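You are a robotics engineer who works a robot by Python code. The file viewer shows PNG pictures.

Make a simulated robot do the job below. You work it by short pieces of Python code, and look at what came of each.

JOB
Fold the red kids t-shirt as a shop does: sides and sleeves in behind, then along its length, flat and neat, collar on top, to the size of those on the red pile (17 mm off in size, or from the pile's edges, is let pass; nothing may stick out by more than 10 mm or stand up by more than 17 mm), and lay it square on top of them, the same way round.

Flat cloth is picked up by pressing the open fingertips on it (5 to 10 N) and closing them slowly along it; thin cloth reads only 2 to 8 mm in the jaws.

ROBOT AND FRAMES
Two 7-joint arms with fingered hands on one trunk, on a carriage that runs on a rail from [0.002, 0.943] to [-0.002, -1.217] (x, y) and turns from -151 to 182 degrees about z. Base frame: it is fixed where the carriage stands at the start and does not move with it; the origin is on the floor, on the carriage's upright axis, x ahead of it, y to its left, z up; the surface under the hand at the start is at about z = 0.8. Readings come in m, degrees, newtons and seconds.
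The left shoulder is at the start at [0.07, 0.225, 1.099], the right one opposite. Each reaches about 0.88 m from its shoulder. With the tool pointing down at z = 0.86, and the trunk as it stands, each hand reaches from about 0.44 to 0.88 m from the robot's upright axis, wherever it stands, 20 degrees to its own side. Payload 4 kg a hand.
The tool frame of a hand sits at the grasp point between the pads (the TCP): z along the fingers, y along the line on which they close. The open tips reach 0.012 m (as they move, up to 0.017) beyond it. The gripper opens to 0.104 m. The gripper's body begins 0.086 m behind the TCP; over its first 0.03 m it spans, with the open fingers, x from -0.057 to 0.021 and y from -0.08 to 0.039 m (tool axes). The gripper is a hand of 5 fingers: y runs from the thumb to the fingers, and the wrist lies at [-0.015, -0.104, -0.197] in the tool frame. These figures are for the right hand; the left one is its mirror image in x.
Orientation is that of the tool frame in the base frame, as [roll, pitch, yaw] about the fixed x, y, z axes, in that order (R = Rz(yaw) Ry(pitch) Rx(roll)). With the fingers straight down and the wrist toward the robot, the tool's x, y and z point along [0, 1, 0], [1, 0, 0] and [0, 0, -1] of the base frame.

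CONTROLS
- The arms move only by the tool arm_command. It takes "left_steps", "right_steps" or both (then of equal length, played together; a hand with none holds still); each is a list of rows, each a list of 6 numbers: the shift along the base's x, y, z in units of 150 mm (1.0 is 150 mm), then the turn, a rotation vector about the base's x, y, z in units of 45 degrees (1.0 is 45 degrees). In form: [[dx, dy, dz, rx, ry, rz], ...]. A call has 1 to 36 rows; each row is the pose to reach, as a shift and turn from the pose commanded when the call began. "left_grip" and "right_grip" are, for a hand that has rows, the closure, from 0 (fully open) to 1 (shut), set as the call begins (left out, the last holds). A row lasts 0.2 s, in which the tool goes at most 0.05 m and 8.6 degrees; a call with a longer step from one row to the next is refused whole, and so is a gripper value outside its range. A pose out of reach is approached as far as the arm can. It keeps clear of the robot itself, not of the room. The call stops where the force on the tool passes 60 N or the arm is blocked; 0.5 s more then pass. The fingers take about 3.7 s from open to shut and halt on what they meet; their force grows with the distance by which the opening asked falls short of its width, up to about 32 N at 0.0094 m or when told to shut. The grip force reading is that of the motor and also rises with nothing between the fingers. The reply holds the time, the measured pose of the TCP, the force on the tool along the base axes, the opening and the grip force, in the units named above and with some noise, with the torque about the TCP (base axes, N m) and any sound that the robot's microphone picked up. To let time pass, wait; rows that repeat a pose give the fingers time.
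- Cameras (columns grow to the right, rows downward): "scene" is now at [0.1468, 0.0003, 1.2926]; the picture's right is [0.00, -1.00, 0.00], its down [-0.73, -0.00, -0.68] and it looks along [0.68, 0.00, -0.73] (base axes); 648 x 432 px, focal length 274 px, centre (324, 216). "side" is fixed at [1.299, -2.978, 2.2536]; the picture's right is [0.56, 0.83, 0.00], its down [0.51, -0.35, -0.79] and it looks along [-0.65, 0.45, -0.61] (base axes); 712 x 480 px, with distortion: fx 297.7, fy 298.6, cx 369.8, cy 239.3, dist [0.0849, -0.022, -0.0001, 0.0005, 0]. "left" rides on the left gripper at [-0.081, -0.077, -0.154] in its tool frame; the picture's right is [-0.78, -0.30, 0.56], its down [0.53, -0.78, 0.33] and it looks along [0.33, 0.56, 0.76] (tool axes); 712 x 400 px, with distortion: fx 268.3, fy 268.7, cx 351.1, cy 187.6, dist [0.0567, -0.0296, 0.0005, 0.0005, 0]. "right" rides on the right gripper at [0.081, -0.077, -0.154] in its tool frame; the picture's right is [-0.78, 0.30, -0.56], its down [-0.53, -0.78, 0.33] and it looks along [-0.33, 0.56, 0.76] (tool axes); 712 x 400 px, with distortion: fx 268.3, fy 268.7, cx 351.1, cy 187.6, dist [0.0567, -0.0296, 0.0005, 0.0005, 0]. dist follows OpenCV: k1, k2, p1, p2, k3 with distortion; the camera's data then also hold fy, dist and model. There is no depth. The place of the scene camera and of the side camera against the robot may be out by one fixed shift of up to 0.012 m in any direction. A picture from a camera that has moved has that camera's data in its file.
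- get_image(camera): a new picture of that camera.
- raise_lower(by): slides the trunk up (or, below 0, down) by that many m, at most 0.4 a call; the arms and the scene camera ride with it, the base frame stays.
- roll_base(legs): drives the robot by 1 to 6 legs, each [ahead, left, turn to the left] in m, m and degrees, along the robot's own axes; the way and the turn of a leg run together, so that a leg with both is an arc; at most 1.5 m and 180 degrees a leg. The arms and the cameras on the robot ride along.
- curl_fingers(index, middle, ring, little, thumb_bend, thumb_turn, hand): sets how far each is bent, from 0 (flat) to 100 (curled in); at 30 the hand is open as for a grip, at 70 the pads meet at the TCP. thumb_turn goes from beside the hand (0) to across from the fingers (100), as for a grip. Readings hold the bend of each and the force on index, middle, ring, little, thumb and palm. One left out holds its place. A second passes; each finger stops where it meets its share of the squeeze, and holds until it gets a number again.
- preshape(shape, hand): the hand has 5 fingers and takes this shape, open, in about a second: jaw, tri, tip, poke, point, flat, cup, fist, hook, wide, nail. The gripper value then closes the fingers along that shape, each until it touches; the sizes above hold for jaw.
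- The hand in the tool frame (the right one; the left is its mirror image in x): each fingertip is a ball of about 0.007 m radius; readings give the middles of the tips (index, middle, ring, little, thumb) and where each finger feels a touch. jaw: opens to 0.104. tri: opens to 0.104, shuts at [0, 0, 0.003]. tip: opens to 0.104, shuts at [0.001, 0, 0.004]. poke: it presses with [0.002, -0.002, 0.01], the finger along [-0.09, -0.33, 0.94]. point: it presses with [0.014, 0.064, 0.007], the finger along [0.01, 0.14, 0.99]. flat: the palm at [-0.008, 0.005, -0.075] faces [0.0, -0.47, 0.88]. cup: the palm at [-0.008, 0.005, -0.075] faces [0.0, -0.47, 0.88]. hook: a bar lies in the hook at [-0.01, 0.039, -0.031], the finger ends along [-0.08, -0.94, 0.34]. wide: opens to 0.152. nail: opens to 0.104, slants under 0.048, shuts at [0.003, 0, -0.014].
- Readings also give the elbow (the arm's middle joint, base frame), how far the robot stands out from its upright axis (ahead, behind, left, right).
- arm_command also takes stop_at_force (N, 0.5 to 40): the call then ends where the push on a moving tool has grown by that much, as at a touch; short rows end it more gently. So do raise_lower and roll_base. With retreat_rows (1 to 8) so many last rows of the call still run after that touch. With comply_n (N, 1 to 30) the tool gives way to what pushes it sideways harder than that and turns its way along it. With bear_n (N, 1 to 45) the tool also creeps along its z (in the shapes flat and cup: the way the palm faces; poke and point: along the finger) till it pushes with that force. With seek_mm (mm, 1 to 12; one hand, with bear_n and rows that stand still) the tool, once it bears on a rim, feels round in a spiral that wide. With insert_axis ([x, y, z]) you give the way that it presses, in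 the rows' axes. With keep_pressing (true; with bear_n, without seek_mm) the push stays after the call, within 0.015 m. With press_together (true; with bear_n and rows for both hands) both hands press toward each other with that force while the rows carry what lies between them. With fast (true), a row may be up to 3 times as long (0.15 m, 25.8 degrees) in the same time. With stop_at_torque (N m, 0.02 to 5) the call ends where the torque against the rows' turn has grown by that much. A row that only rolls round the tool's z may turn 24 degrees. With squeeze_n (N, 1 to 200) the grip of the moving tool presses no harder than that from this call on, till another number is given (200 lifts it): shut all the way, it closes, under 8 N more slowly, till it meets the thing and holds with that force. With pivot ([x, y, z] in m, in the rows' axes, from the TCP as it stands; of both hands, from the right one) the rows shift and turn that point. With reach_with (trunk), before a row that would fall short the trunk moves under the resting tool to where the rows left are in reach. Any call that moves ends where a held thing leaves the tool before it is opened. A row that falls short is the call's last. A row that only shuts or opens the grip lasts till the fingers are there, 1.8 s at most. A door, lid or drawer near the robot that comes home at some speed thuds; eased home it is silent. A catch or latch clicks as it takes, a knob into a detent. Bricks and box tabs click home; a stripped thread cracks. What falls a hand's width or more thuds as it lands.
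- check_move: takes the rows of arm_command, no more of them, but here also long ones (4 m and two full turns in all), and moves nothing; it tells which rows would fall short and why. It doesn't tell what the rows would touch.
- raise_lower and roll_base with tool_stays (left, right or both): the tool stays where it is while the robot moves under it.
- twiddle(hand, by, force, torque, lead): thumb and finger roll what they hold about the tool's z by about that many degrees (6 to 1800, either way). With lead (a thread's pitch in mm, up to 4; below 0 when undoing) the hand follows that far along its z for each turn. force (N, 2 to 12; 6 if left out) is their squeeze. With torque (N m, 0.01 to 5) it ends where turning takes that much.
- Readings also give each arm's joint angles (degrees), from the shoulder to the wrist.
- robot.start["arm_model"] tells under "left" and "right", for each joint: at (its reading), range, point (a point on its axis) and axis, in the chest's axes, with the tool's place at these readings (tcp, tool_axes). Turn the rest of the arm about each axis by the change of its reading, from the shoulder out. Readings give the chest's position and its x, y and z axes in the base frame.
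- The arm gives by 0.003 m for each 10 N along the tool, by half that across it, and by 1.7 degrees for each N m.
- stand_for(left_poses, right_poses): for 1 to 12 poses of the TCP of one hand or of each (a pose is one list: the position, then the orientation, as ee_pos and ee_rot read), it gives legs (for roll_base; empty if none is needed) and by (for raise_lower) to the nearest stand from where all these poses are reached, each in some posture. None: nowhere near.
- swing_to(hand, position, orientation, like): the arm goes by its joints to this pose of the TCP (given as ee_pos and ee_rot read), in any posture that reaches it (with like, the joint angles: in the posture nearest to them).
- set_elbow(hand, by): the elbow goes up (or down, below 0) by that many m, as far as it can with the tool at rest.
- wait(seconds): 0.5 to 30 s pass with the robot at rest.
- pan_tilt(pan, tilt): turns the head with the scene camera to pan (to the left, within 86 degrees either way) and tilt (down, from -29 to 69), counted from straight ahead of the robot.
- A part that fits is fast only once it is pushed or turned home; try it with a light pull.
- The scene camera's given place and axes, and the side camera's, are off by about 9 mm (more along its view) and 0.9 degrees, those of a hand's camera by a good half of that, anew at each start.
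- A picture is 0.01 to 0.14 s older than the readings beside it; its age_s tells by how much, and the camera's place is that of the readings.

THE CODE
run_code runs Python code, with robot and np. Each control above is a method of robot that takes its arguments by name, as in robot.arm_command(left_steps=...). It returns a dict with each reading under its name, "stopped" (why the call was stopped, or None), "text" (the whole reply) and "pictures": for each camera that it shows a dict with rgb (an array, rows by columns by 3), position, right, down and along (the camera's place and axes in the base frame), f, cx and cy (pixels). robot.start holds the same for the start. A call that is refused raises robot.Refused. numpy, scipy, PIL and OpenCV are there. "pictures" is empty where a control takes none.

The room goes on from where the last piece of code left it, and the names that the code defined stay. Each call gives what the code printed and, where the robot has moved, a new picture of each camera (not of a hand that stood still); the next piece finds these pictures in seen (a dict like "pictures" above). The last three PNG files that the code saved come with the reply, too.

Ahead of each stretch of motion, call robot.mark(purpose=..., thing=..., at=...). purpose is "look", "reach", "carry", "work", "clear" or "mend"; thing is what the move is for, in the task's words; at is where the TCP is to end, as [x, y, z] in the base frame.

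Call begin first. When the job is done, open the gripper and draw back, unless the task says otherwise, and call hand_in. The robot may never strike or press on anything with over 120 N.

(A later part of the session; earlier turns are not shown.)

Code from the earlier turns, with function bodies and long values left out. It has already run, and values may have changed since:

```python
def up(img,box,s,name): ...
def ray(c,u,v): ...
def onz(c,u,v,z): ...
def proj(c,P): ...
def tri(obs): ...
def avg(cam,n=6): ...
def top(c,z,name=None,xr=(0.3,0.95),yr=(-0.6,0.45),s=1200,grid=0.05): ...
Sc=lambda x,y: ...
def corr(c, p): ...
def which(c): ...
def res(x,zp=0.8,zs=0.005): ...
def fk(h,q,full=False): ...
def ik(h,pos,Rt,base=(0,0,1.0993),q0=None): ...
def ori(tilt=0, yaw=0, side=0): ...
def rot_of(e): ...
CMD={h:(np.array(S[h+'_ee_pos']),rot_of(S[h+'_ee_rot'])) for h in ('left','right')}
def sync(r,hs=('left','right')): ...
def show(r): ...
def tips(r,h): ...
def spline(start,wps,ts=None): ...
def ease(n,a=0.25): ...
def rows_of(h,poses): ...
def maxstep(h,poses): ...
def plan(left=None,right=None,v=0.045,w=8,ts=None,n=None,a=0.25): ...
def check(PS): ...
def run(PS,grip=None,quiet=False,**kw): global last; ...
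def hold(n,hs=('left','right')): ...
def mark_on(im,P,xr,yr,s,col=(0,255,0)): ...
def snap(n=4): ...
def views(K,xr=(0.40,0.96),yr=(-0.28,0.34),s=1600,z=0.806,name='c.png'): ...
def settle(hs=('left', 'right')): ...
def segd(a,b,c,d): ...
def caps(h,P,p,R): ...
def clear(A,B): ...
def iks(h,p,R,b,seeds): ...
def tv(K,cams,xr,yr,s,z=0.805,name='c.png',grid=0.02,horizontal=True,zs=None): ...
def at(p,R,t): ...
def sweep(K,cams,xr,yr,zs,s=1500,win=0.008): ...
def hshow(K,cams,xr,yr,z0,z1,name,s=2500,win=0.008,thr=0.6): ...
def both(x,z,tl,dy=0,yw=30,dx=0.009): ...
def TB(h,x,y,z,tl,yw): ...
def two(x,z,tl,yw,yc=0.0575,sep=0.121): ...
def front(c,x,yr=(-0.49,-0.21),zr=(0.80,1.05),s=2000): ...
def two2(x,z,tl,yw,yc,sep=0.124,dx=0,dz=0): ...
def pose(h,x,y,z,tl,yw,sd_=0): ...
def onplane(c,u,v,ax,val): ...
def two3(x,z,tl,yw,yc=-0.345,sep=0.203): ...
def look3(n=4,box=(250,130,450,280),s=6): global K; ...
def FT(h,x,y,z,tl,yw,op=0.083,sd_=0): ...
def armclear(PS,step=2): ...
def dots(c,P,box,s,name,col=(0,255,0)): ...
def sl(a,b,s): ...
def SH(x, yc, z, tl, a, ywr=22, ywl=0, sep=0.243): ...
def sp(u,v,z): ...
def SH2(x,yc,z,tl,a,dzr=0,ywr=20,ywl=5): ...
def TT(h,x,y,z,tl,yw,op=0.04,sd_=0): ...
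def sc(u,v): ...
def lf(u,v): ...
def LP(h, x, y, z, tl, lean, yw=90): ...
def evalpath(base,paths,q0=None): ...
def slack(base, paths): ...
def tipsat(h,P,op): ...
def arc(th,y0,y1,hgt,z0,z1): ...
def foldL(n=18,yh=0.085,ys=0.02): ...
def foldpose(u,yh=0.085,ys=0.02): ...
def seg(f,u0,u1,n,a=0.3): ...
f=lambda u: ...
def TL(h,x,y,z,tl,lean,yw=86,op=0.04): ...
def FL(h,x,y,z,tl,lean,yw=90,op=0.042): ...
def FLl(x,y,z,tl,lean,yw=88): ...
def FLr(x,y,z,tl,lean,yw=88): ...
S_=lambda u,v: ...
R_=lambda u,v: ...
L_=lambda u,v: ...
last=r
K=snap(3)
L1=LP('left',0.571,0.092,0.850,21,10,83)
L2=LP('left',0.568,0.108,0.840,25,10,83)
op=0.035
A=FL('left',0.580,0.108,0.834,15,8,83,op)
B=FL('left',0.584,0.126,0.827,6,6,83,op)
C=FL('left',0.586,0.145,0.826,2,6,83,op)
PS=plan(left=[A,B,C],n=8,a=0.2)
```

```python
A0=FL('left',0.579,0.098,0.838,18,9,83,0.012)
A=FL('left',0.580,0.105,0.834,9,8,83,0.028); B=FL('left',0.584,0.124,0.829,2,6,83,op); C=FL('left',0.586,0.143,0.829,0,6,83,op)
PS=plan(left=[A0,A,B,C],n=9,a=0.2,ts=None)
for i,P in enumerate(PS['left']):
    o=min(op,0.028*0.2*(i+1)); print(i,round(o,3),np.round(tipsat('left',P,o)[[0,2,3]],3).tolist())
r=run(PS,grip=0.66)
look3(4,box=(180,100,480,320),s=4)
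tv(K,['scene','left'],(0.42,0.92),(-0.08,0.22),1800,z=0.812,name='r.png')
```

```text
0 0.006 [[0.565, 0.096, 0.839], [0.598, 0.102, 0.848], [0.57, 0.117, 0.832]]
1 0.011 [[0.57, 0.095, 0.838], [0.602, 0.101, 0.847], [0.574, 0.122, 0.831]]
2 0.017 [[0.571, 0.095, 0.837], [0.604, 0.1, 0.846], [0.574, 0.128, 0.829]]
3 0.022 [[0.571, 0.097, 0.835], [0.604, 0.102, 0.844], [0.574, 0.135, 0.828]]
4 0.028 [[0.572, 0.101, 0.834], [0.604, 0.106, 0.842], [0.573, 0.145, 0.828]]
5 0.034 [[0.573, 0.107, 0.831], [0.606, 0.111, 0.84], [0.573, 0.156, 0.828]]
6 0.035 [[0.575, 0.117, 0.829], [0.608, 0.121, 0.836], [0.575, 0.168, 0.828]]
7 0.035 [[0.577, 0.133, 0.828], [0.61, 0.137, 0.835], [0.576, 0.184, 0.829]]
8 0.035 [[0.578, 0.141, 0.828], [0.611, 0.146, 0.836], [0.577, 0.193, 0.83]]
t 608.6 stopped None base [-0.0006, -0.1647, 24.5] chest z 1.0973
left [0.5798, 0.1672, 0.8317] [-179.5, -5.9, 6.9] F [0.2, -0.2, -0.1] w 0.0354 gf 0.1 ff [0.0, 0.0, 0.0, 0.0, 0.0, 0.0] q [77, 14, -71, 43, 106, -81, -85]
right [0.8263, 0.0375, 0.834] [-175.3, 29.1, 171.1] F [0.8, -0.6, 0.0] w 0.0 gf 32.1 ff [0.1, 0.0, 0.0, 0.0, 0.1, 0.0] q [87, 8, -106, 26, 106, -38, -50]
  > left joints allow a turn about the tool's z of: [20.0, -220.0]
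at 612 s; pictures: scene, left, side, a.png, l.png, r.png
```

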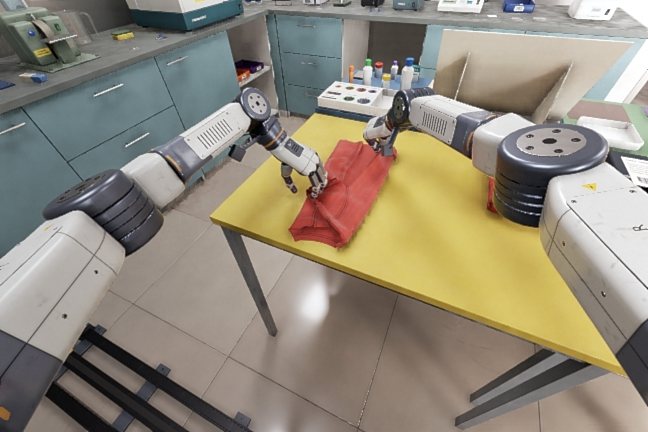

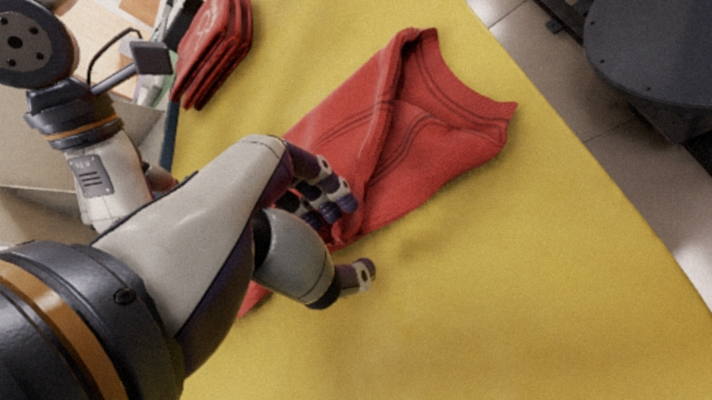

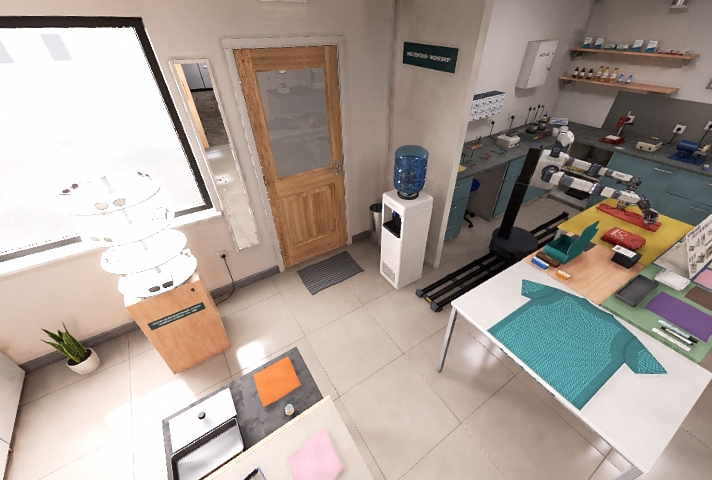

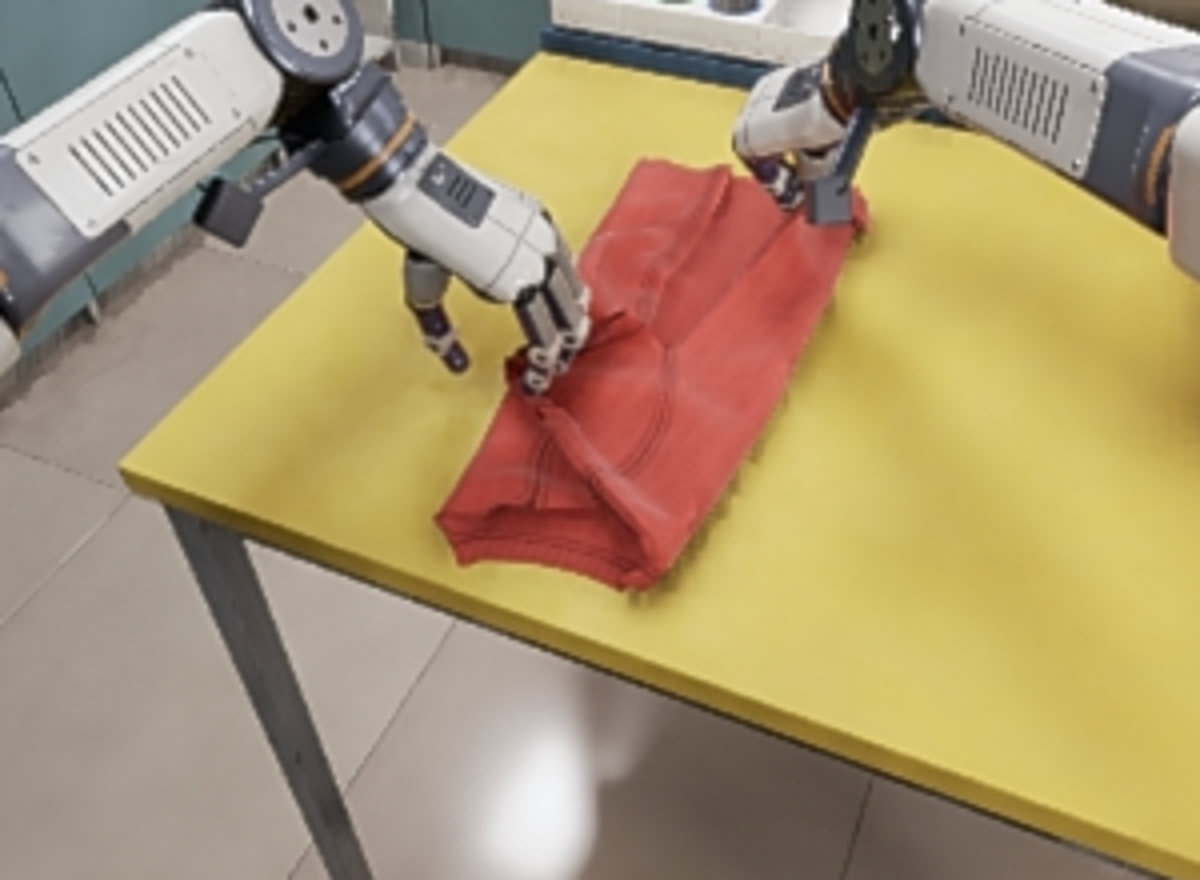

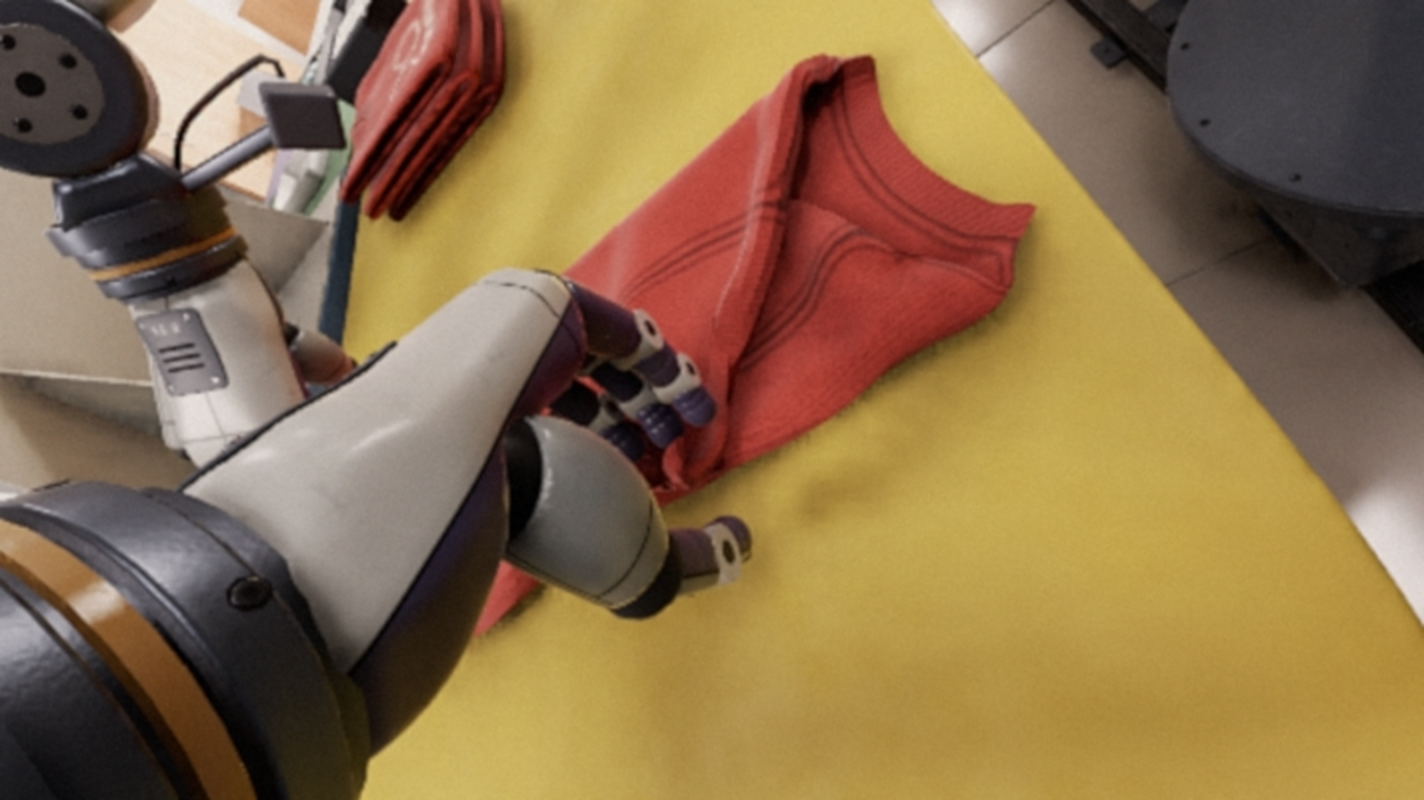

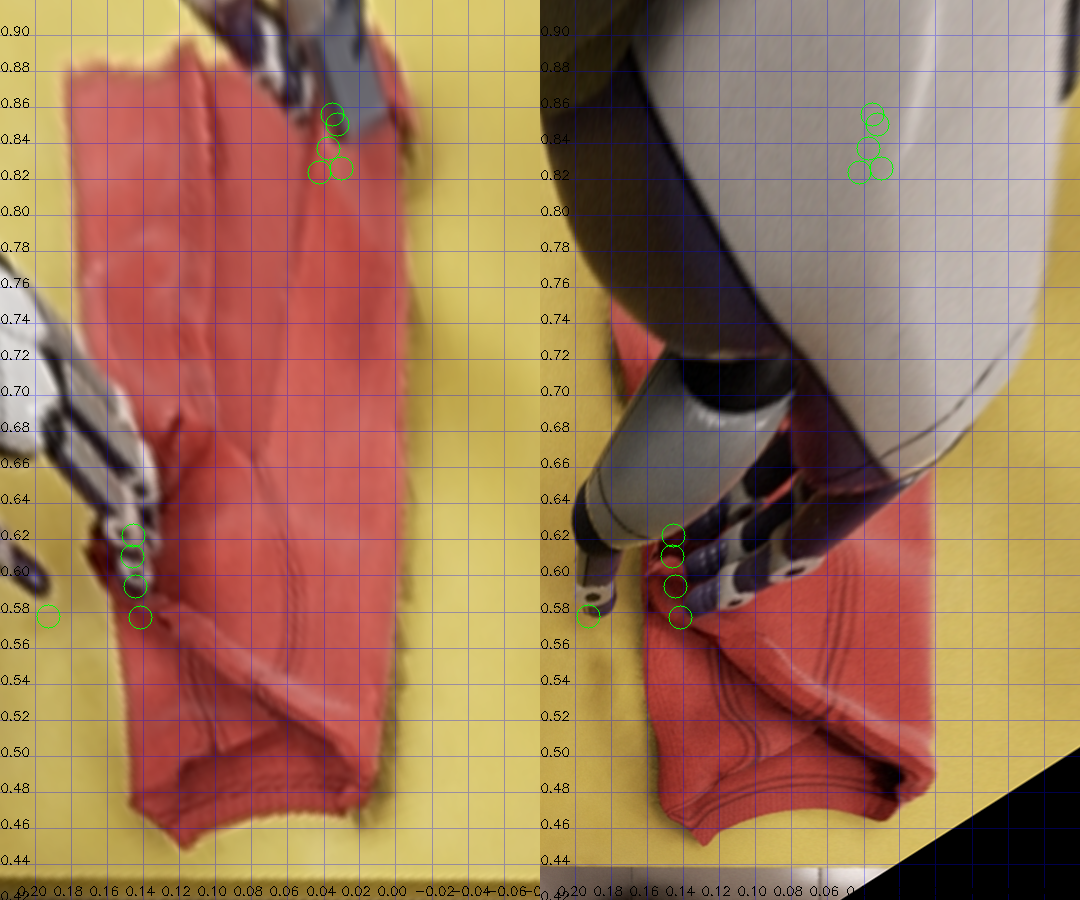

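```python
op=0.035
U=FL('left',0.582,0.132,0.848,-5,4,83,op)
V=FL('left',0.570,0.088,0.842,-14,2,83,op)
S0=FL('left',0.566,0.072,0.8195,-15,2,83,op)
S1=FL('left',0.553,0.018,0.8190,-15,2,83,op)
PS=plan(left=[U,V,S0],v=0.02)
check(PS); print(armclear(PS))
c=CMD['left']; CMD['left']=S0; PS2=plan(left=[S1],v=0.008); CMD['left']=c
check({'left':PS['left']+PS2['left']})
for P in (S0,S1): print(np.round(tipsat('left',P,op),3).tolist())
robot.mark(purpose='work',thing='right fold of the red t-shirt: roll it out at the shoulder',at=list(S1[0]))
r=run({'left':PS['left']+PS2['left']})
print(np.round(tips(r,'left'),4))
look3(4,box=(180,100,480,320),s=4)
tv(K,['scene','left'],(0.42,0.92),(-0.08,0.22),1800,z=0.812,name='r.png')
```

```text
7 rows: every row is in reach
left fingertips at the last pose, as now bent (base frame): [[0.558, 0.071, 0.818], [0.575, 0.073, 0.818], [0.591, 0.075, 0.823], [0.606, 0.071, 0.835], [0.557, 0.121, 0.832]]
[np.float64(0.111), np.float64(0.088), np.float64(0.059), np.float64(0.057), np.float64(0.057)]
16 rows: every row is in reach
left fingertips at the last pose, as now bent (base frame): [[0.545, 0.017, 0.817], [0.562, 0.019, 0.818], [0.578, 0.021, 0.822], [0.593, 0.017, 0.835], [0.544, 0.067, 0.832]]
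[[0.558, 0.07, 0.819], [0.574, 0.073, 0.82], [0.591, 0.074, 0.824], [0.557, 0.12, 0.833]]
[[0.545, 0.016, 0.819], [0.561, 0.019, 0.819], [0.578, 0.02, 0.824], [0.544, 0.066, 0.833]]
t 617.6 stopped None base [-0.0006, -0.1647, 24.5] chest z 1.0974
left [0.5474, 0.0405, 0.8279] [-164.8, -2.0, 6.8] F [0.2, 0.0, -0.1] w 0.0354 gf 0.0 ff [0.1, 0.1, 0.0, 0.0, 0.0, 0.0] q [81, 9, -83, 64, 96, -76, -55]
right [0.8262, 0.0375, 0.8341] [-175.3, 29.1, 171.1] F [0.6, -0.7, 0.0] w 0.0 gf 32.2 ff [0.0, 0.0, 0.0, 0.1, 0.0, 0.0] q [87, 8, -106, 26, 106, -38, -50]
  > left joints allow a turn about the tool's z of: [50.0, -180.0]
[[0.5443 0.0172 0.8179]
 [0.5612 0.0202 0.8176]
 [0.5788 0.0208 0.822 ]
 [0.5916 0.0166 0.8349]
 [0.5448 0.0663 0.8316]]
at 621 s; pictures: scene, left, side, a.png, l.png, r.png
```

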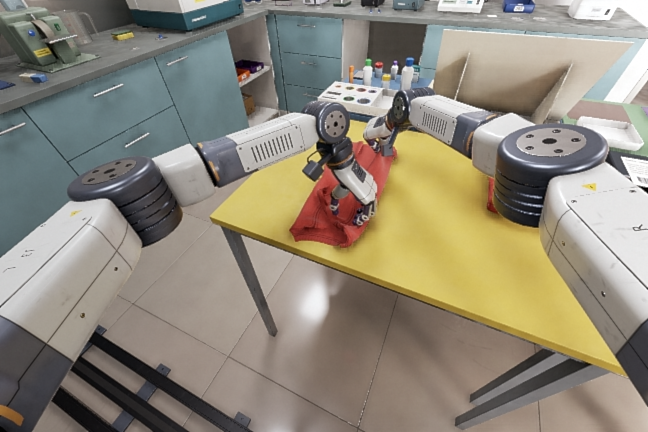

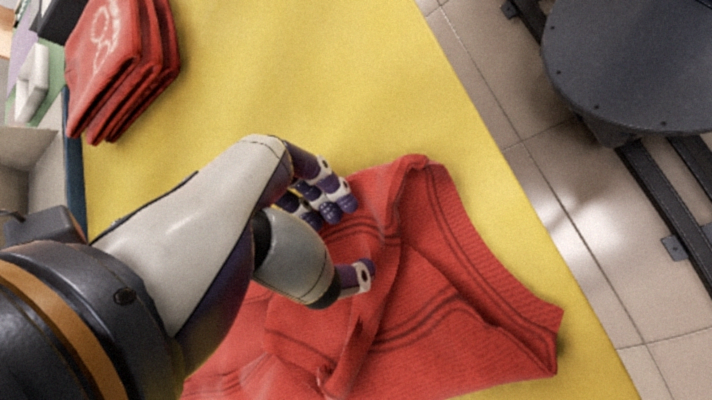

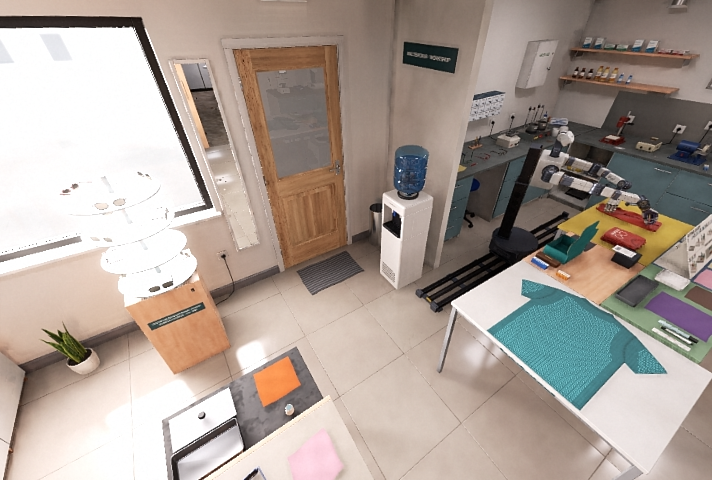

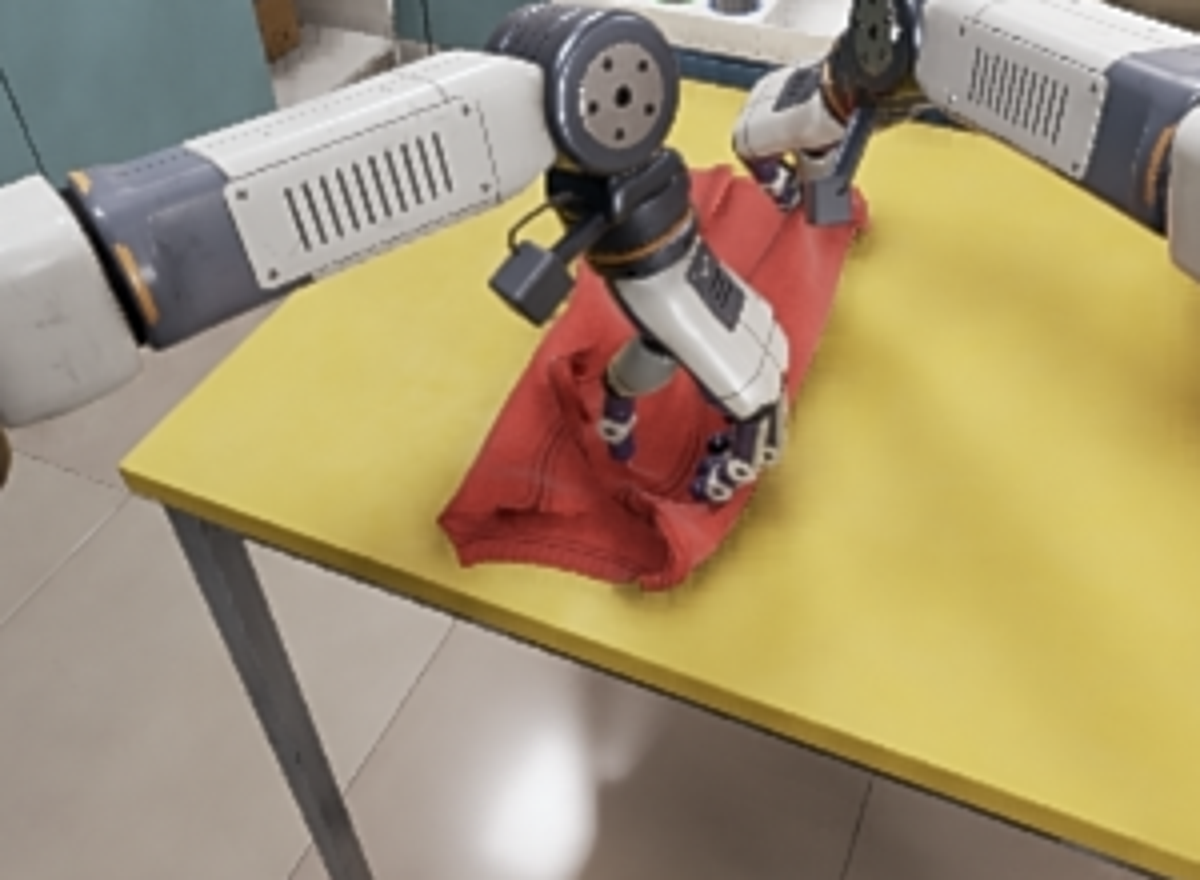

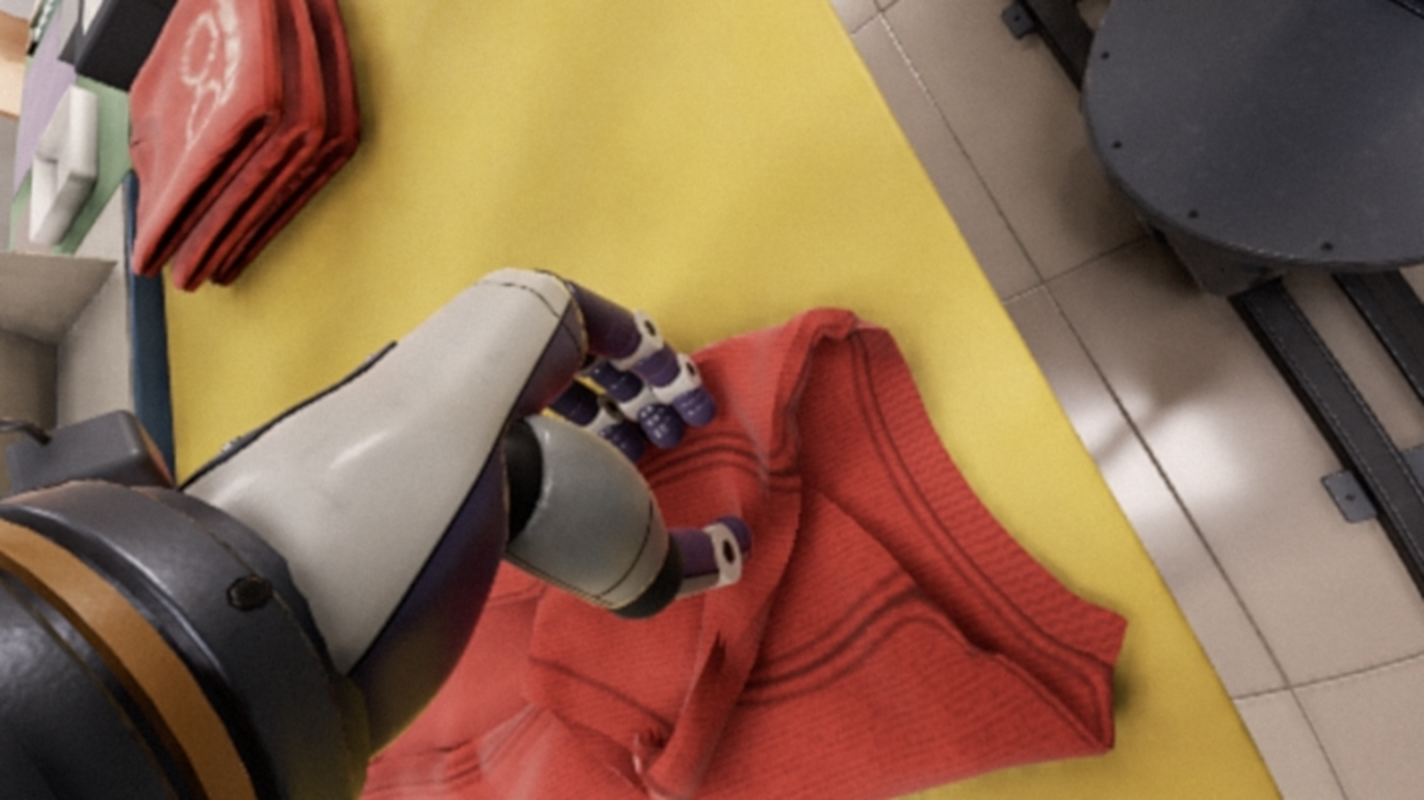

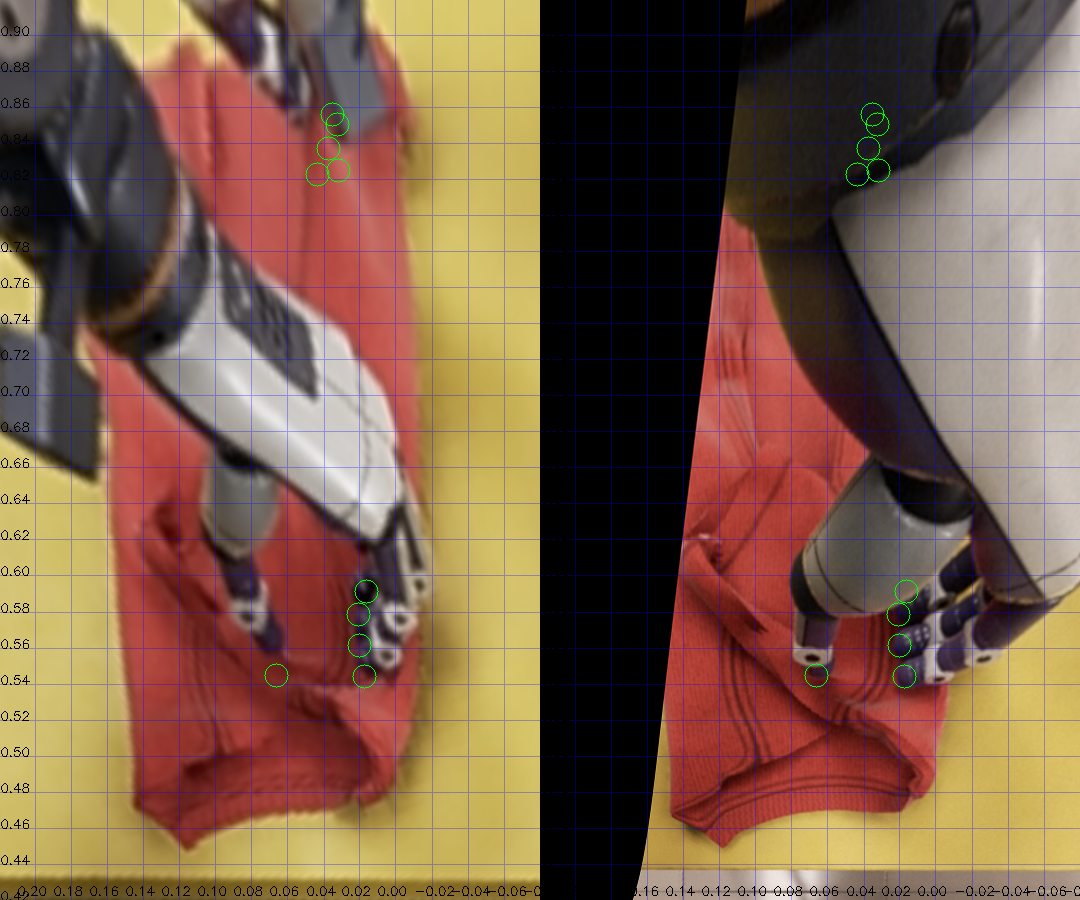

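```python
K=snap(5)
show(last)
up(K['left']['rgb'],(230,230,480,400),6,'l.png')
up(K['right']['rgb'],(270,150,450,330),6,'r.png')
up(K['scene']['rgb'],(280,130,410,260),8,'a.png')
```

```text
t 617.6 stopped None base [-0.0006, -0.1647, 24.5] chest z 1.0974
left [0.5474, 0.0405, 0.8279] [-164.8, -2.0, 6.8] F [0.2, 0.0, -0.1] w 0.0354 gf 0.0 ff [0.1, 0.1, 0.0, 0.0, 0.0, 0.0] q [81, 9, -83, 64, 96, -76, -55]
right [0.8262, 0.0375, 0.8341] [-175.3, 29.1, 171.1] F [0.6, -0.7, 0.0] w 0.0 gf 32.2 ff [0.0, 0.0, 0.0, 0.1, 0.0, 0.0] q [87, 8, -106, 26, 106, -38, -50]
  > left joints allow a turn about the tool's z of: [50.0, -180.0]
at 628 s; pictures: l.png, r.png, a.png
```

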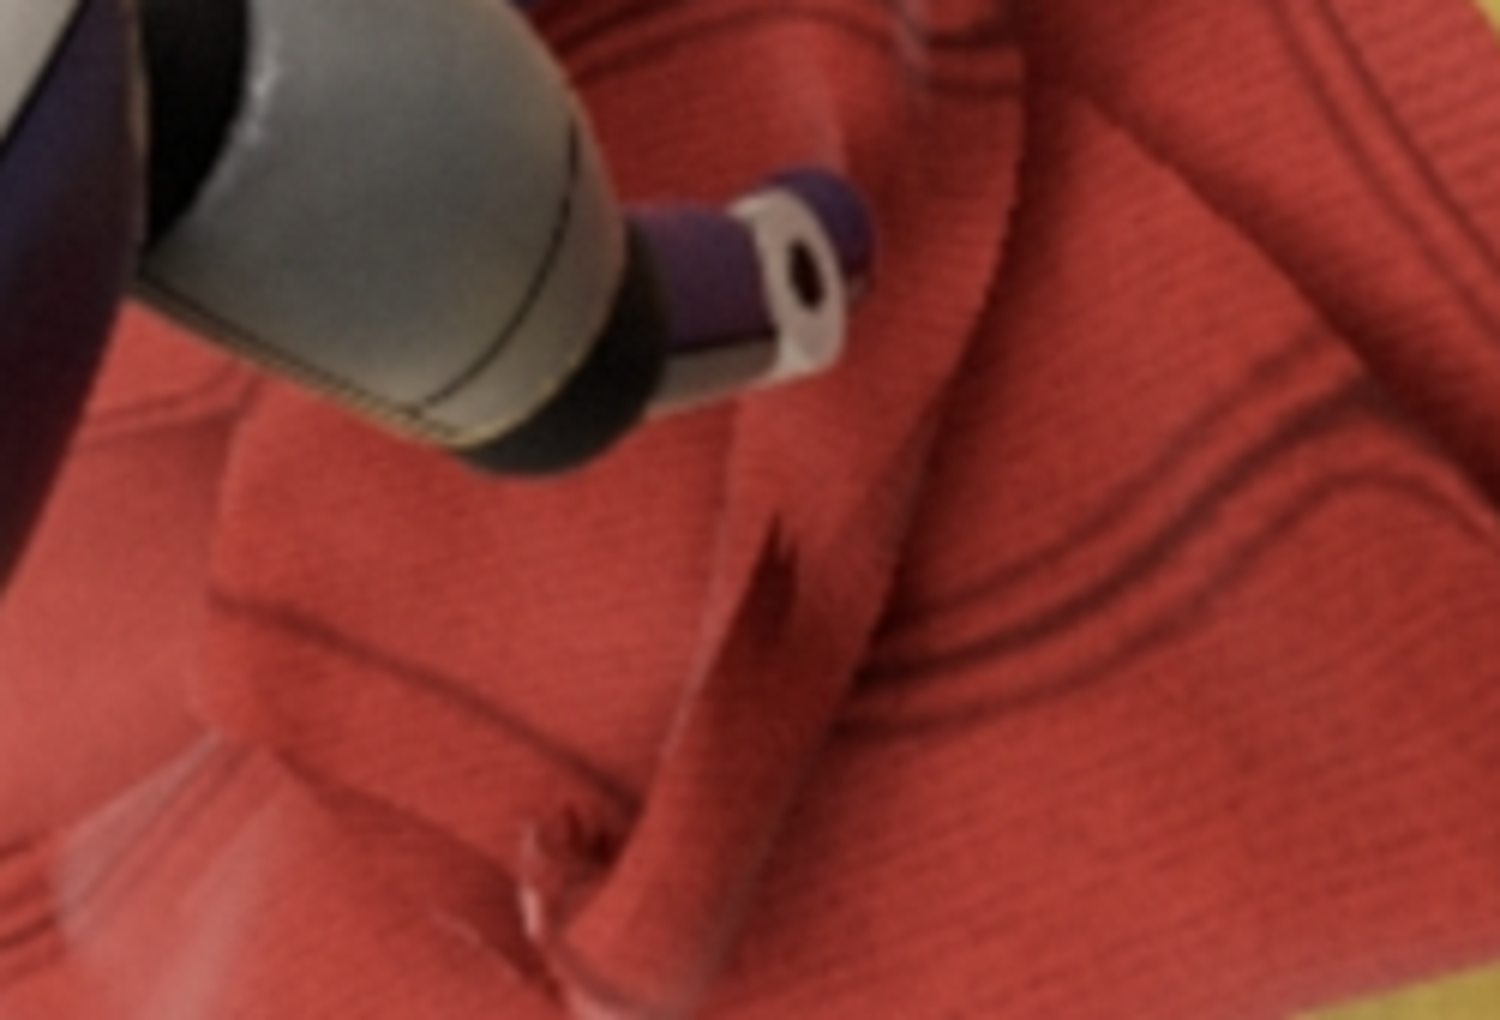

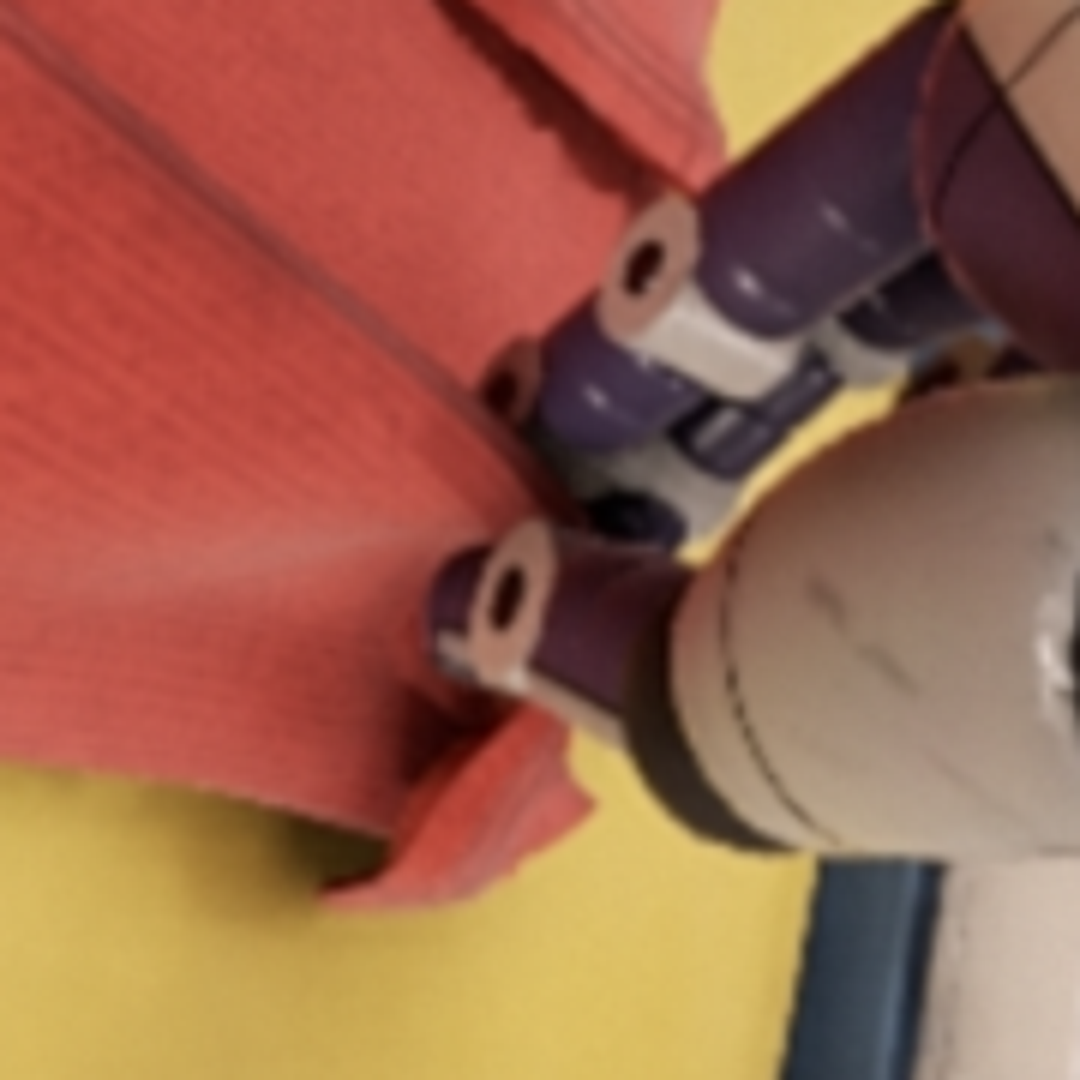

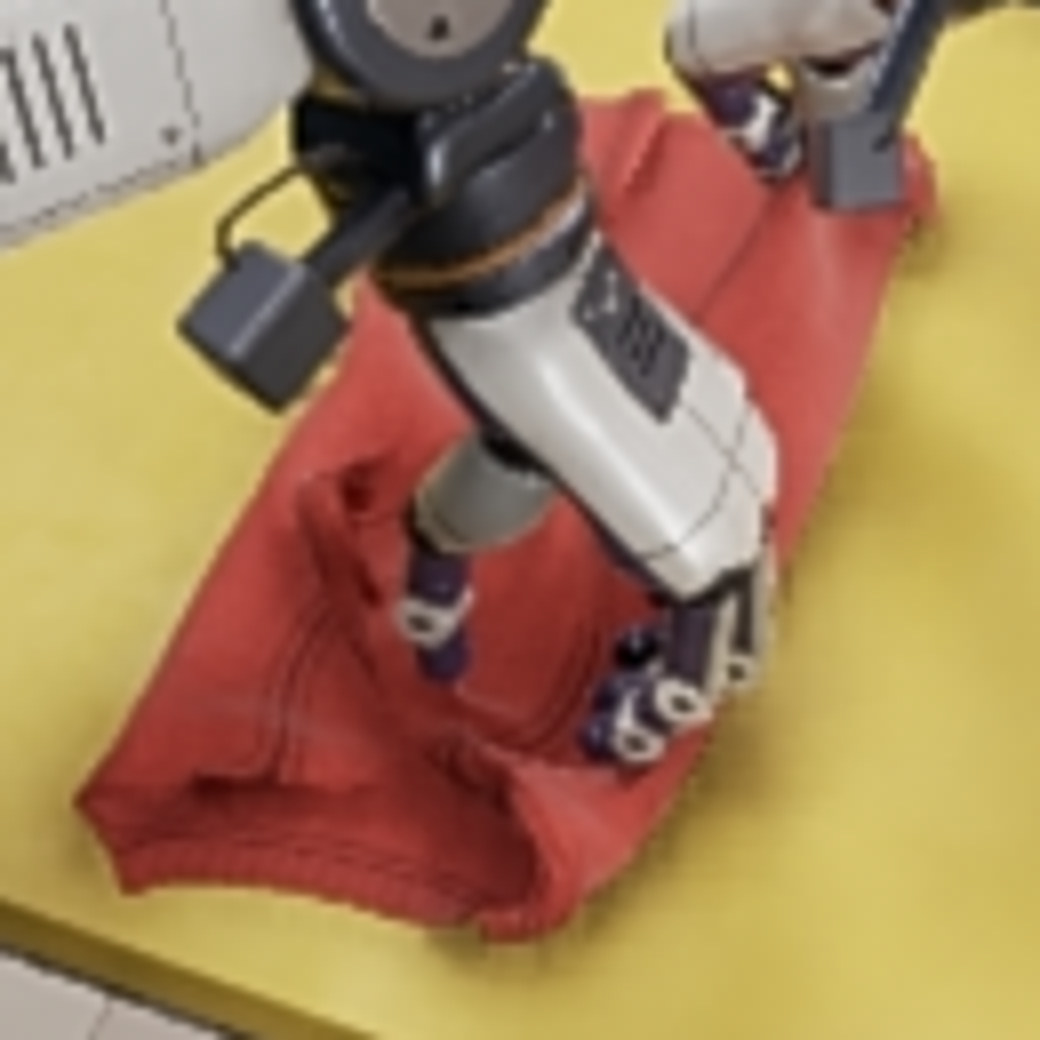

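```python
Z,Q=hshow(K,['left','scene'],(0.44,0.70),(-0.04,0.18),0.80,0.845,'c.png',s=3000,win=0.008,thr=0.55)
Kl=K
# triangulate a few points by hand
```

```text
at 628 s; pictures: c.png
```

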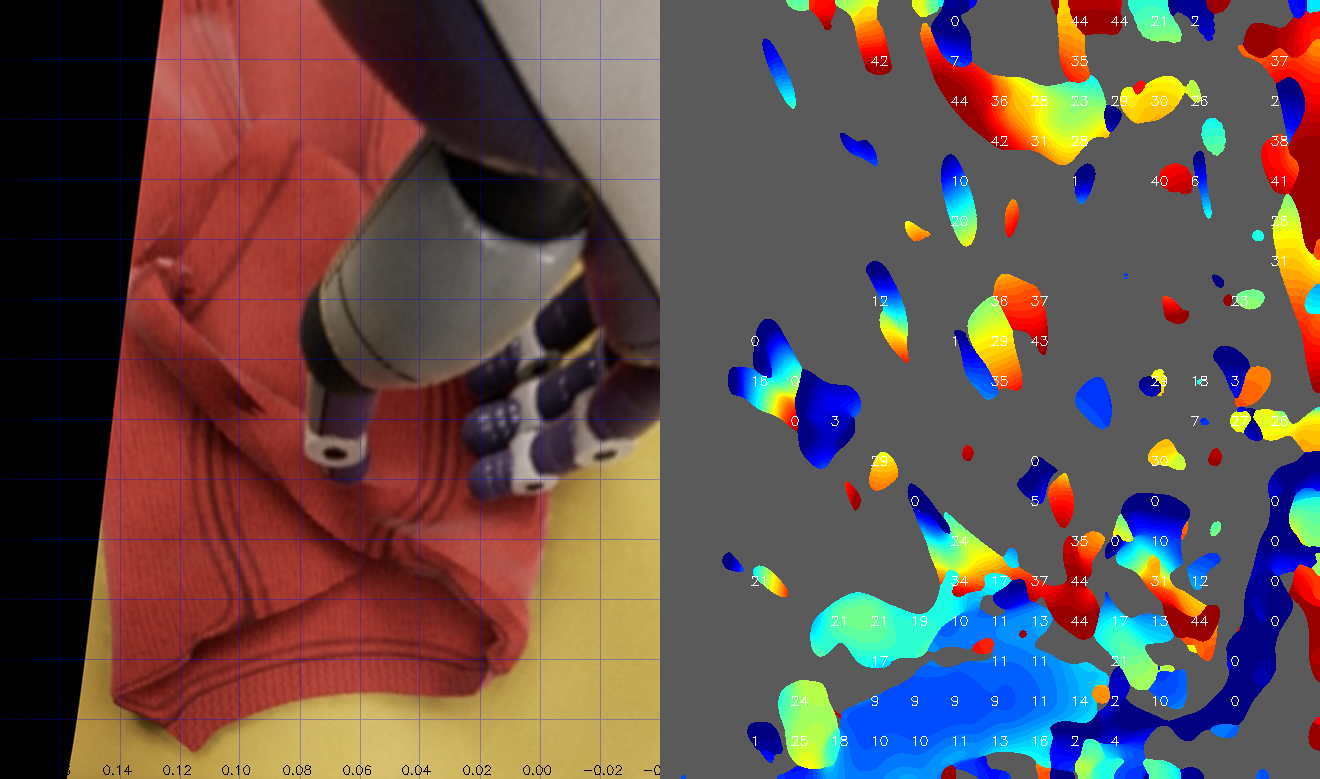

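```python
op=0.035
S2=FL('left',0.535,-0.006,0.8188,-17,1,70,op)
print(np.round(tipsat('left',S2,op),3).tolist())
PS=plan(left=[S2],v=0.007,w=4)
c=CMD['left']; CMD['left']=S2
U1=FL('left',0.536,-0.004,0.840,-15,2,70,op); U2=FL('left',0.575,0.055,0.885,-5,4,66,op)
PS2=plan(left=[U1,U2],v=0.025); CMD['left']=c
P={'left':PS['left']+PS2['left']}
check(P); print(armclear(P))
r=run(P)
look3(4,box=(180,100,480,320),s=4)
tv(K,['scene','left'],(0.42,0.92),(-0.08,0.22),1800,z=0.812,name='r.png')
```

```text
[[0.527, -0.009, 0.819], [0.543, -0.004, 0.819], [0.559, 0.001, 0.823], [0.516, 0.038, 0.834]]
14 rows: every row is in reach
left fingertips at the last pose, as now bent (base frame): [[0.567, 0.052, 0.883], [0.582, 0.06, 0.884], [0.598, 0.065, 0.889], [0.612, 0.068, 0.903], [0.552, 0.101, 0.889]]
[np.float64(0.048), np.float64(0.052), np.float64(0.057), np.float64(0.061), np.float64(0.057), np.float64(0.05), np.float64(0.046), np.float64(0.047)]
t 635.1 stopped None base [-0.0006, -0.1647, 24.5] chest z 1.0973
left [0.5619, 0.0768, 0.889] [-174.7, -3.9, 24.0] F [0.2, -0.1, 0.2] w 0.0354 gf 0.1 ff [0.1, 0.1, 0.0, 0.1, 0.0, 0.1] q [82, 18, -77, 70, 97, -71, -43]
right [0.8262, 0.0373, 0.8342] [-175.3, 29.1, 171.1] F [0.6, -0.5, 0.2] w 0.0 gf 31.6 ff [0.0, 0.0, 0.0, 0.1, 0.0, 0.0] q [87, 8, -106, 26, 106, -38, -50]
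  > left joints allow a turn about the tool's z of: [50.0, -190.0]
at 638 s; pictures: scene, left, side, a.png, l.png, r.png
```

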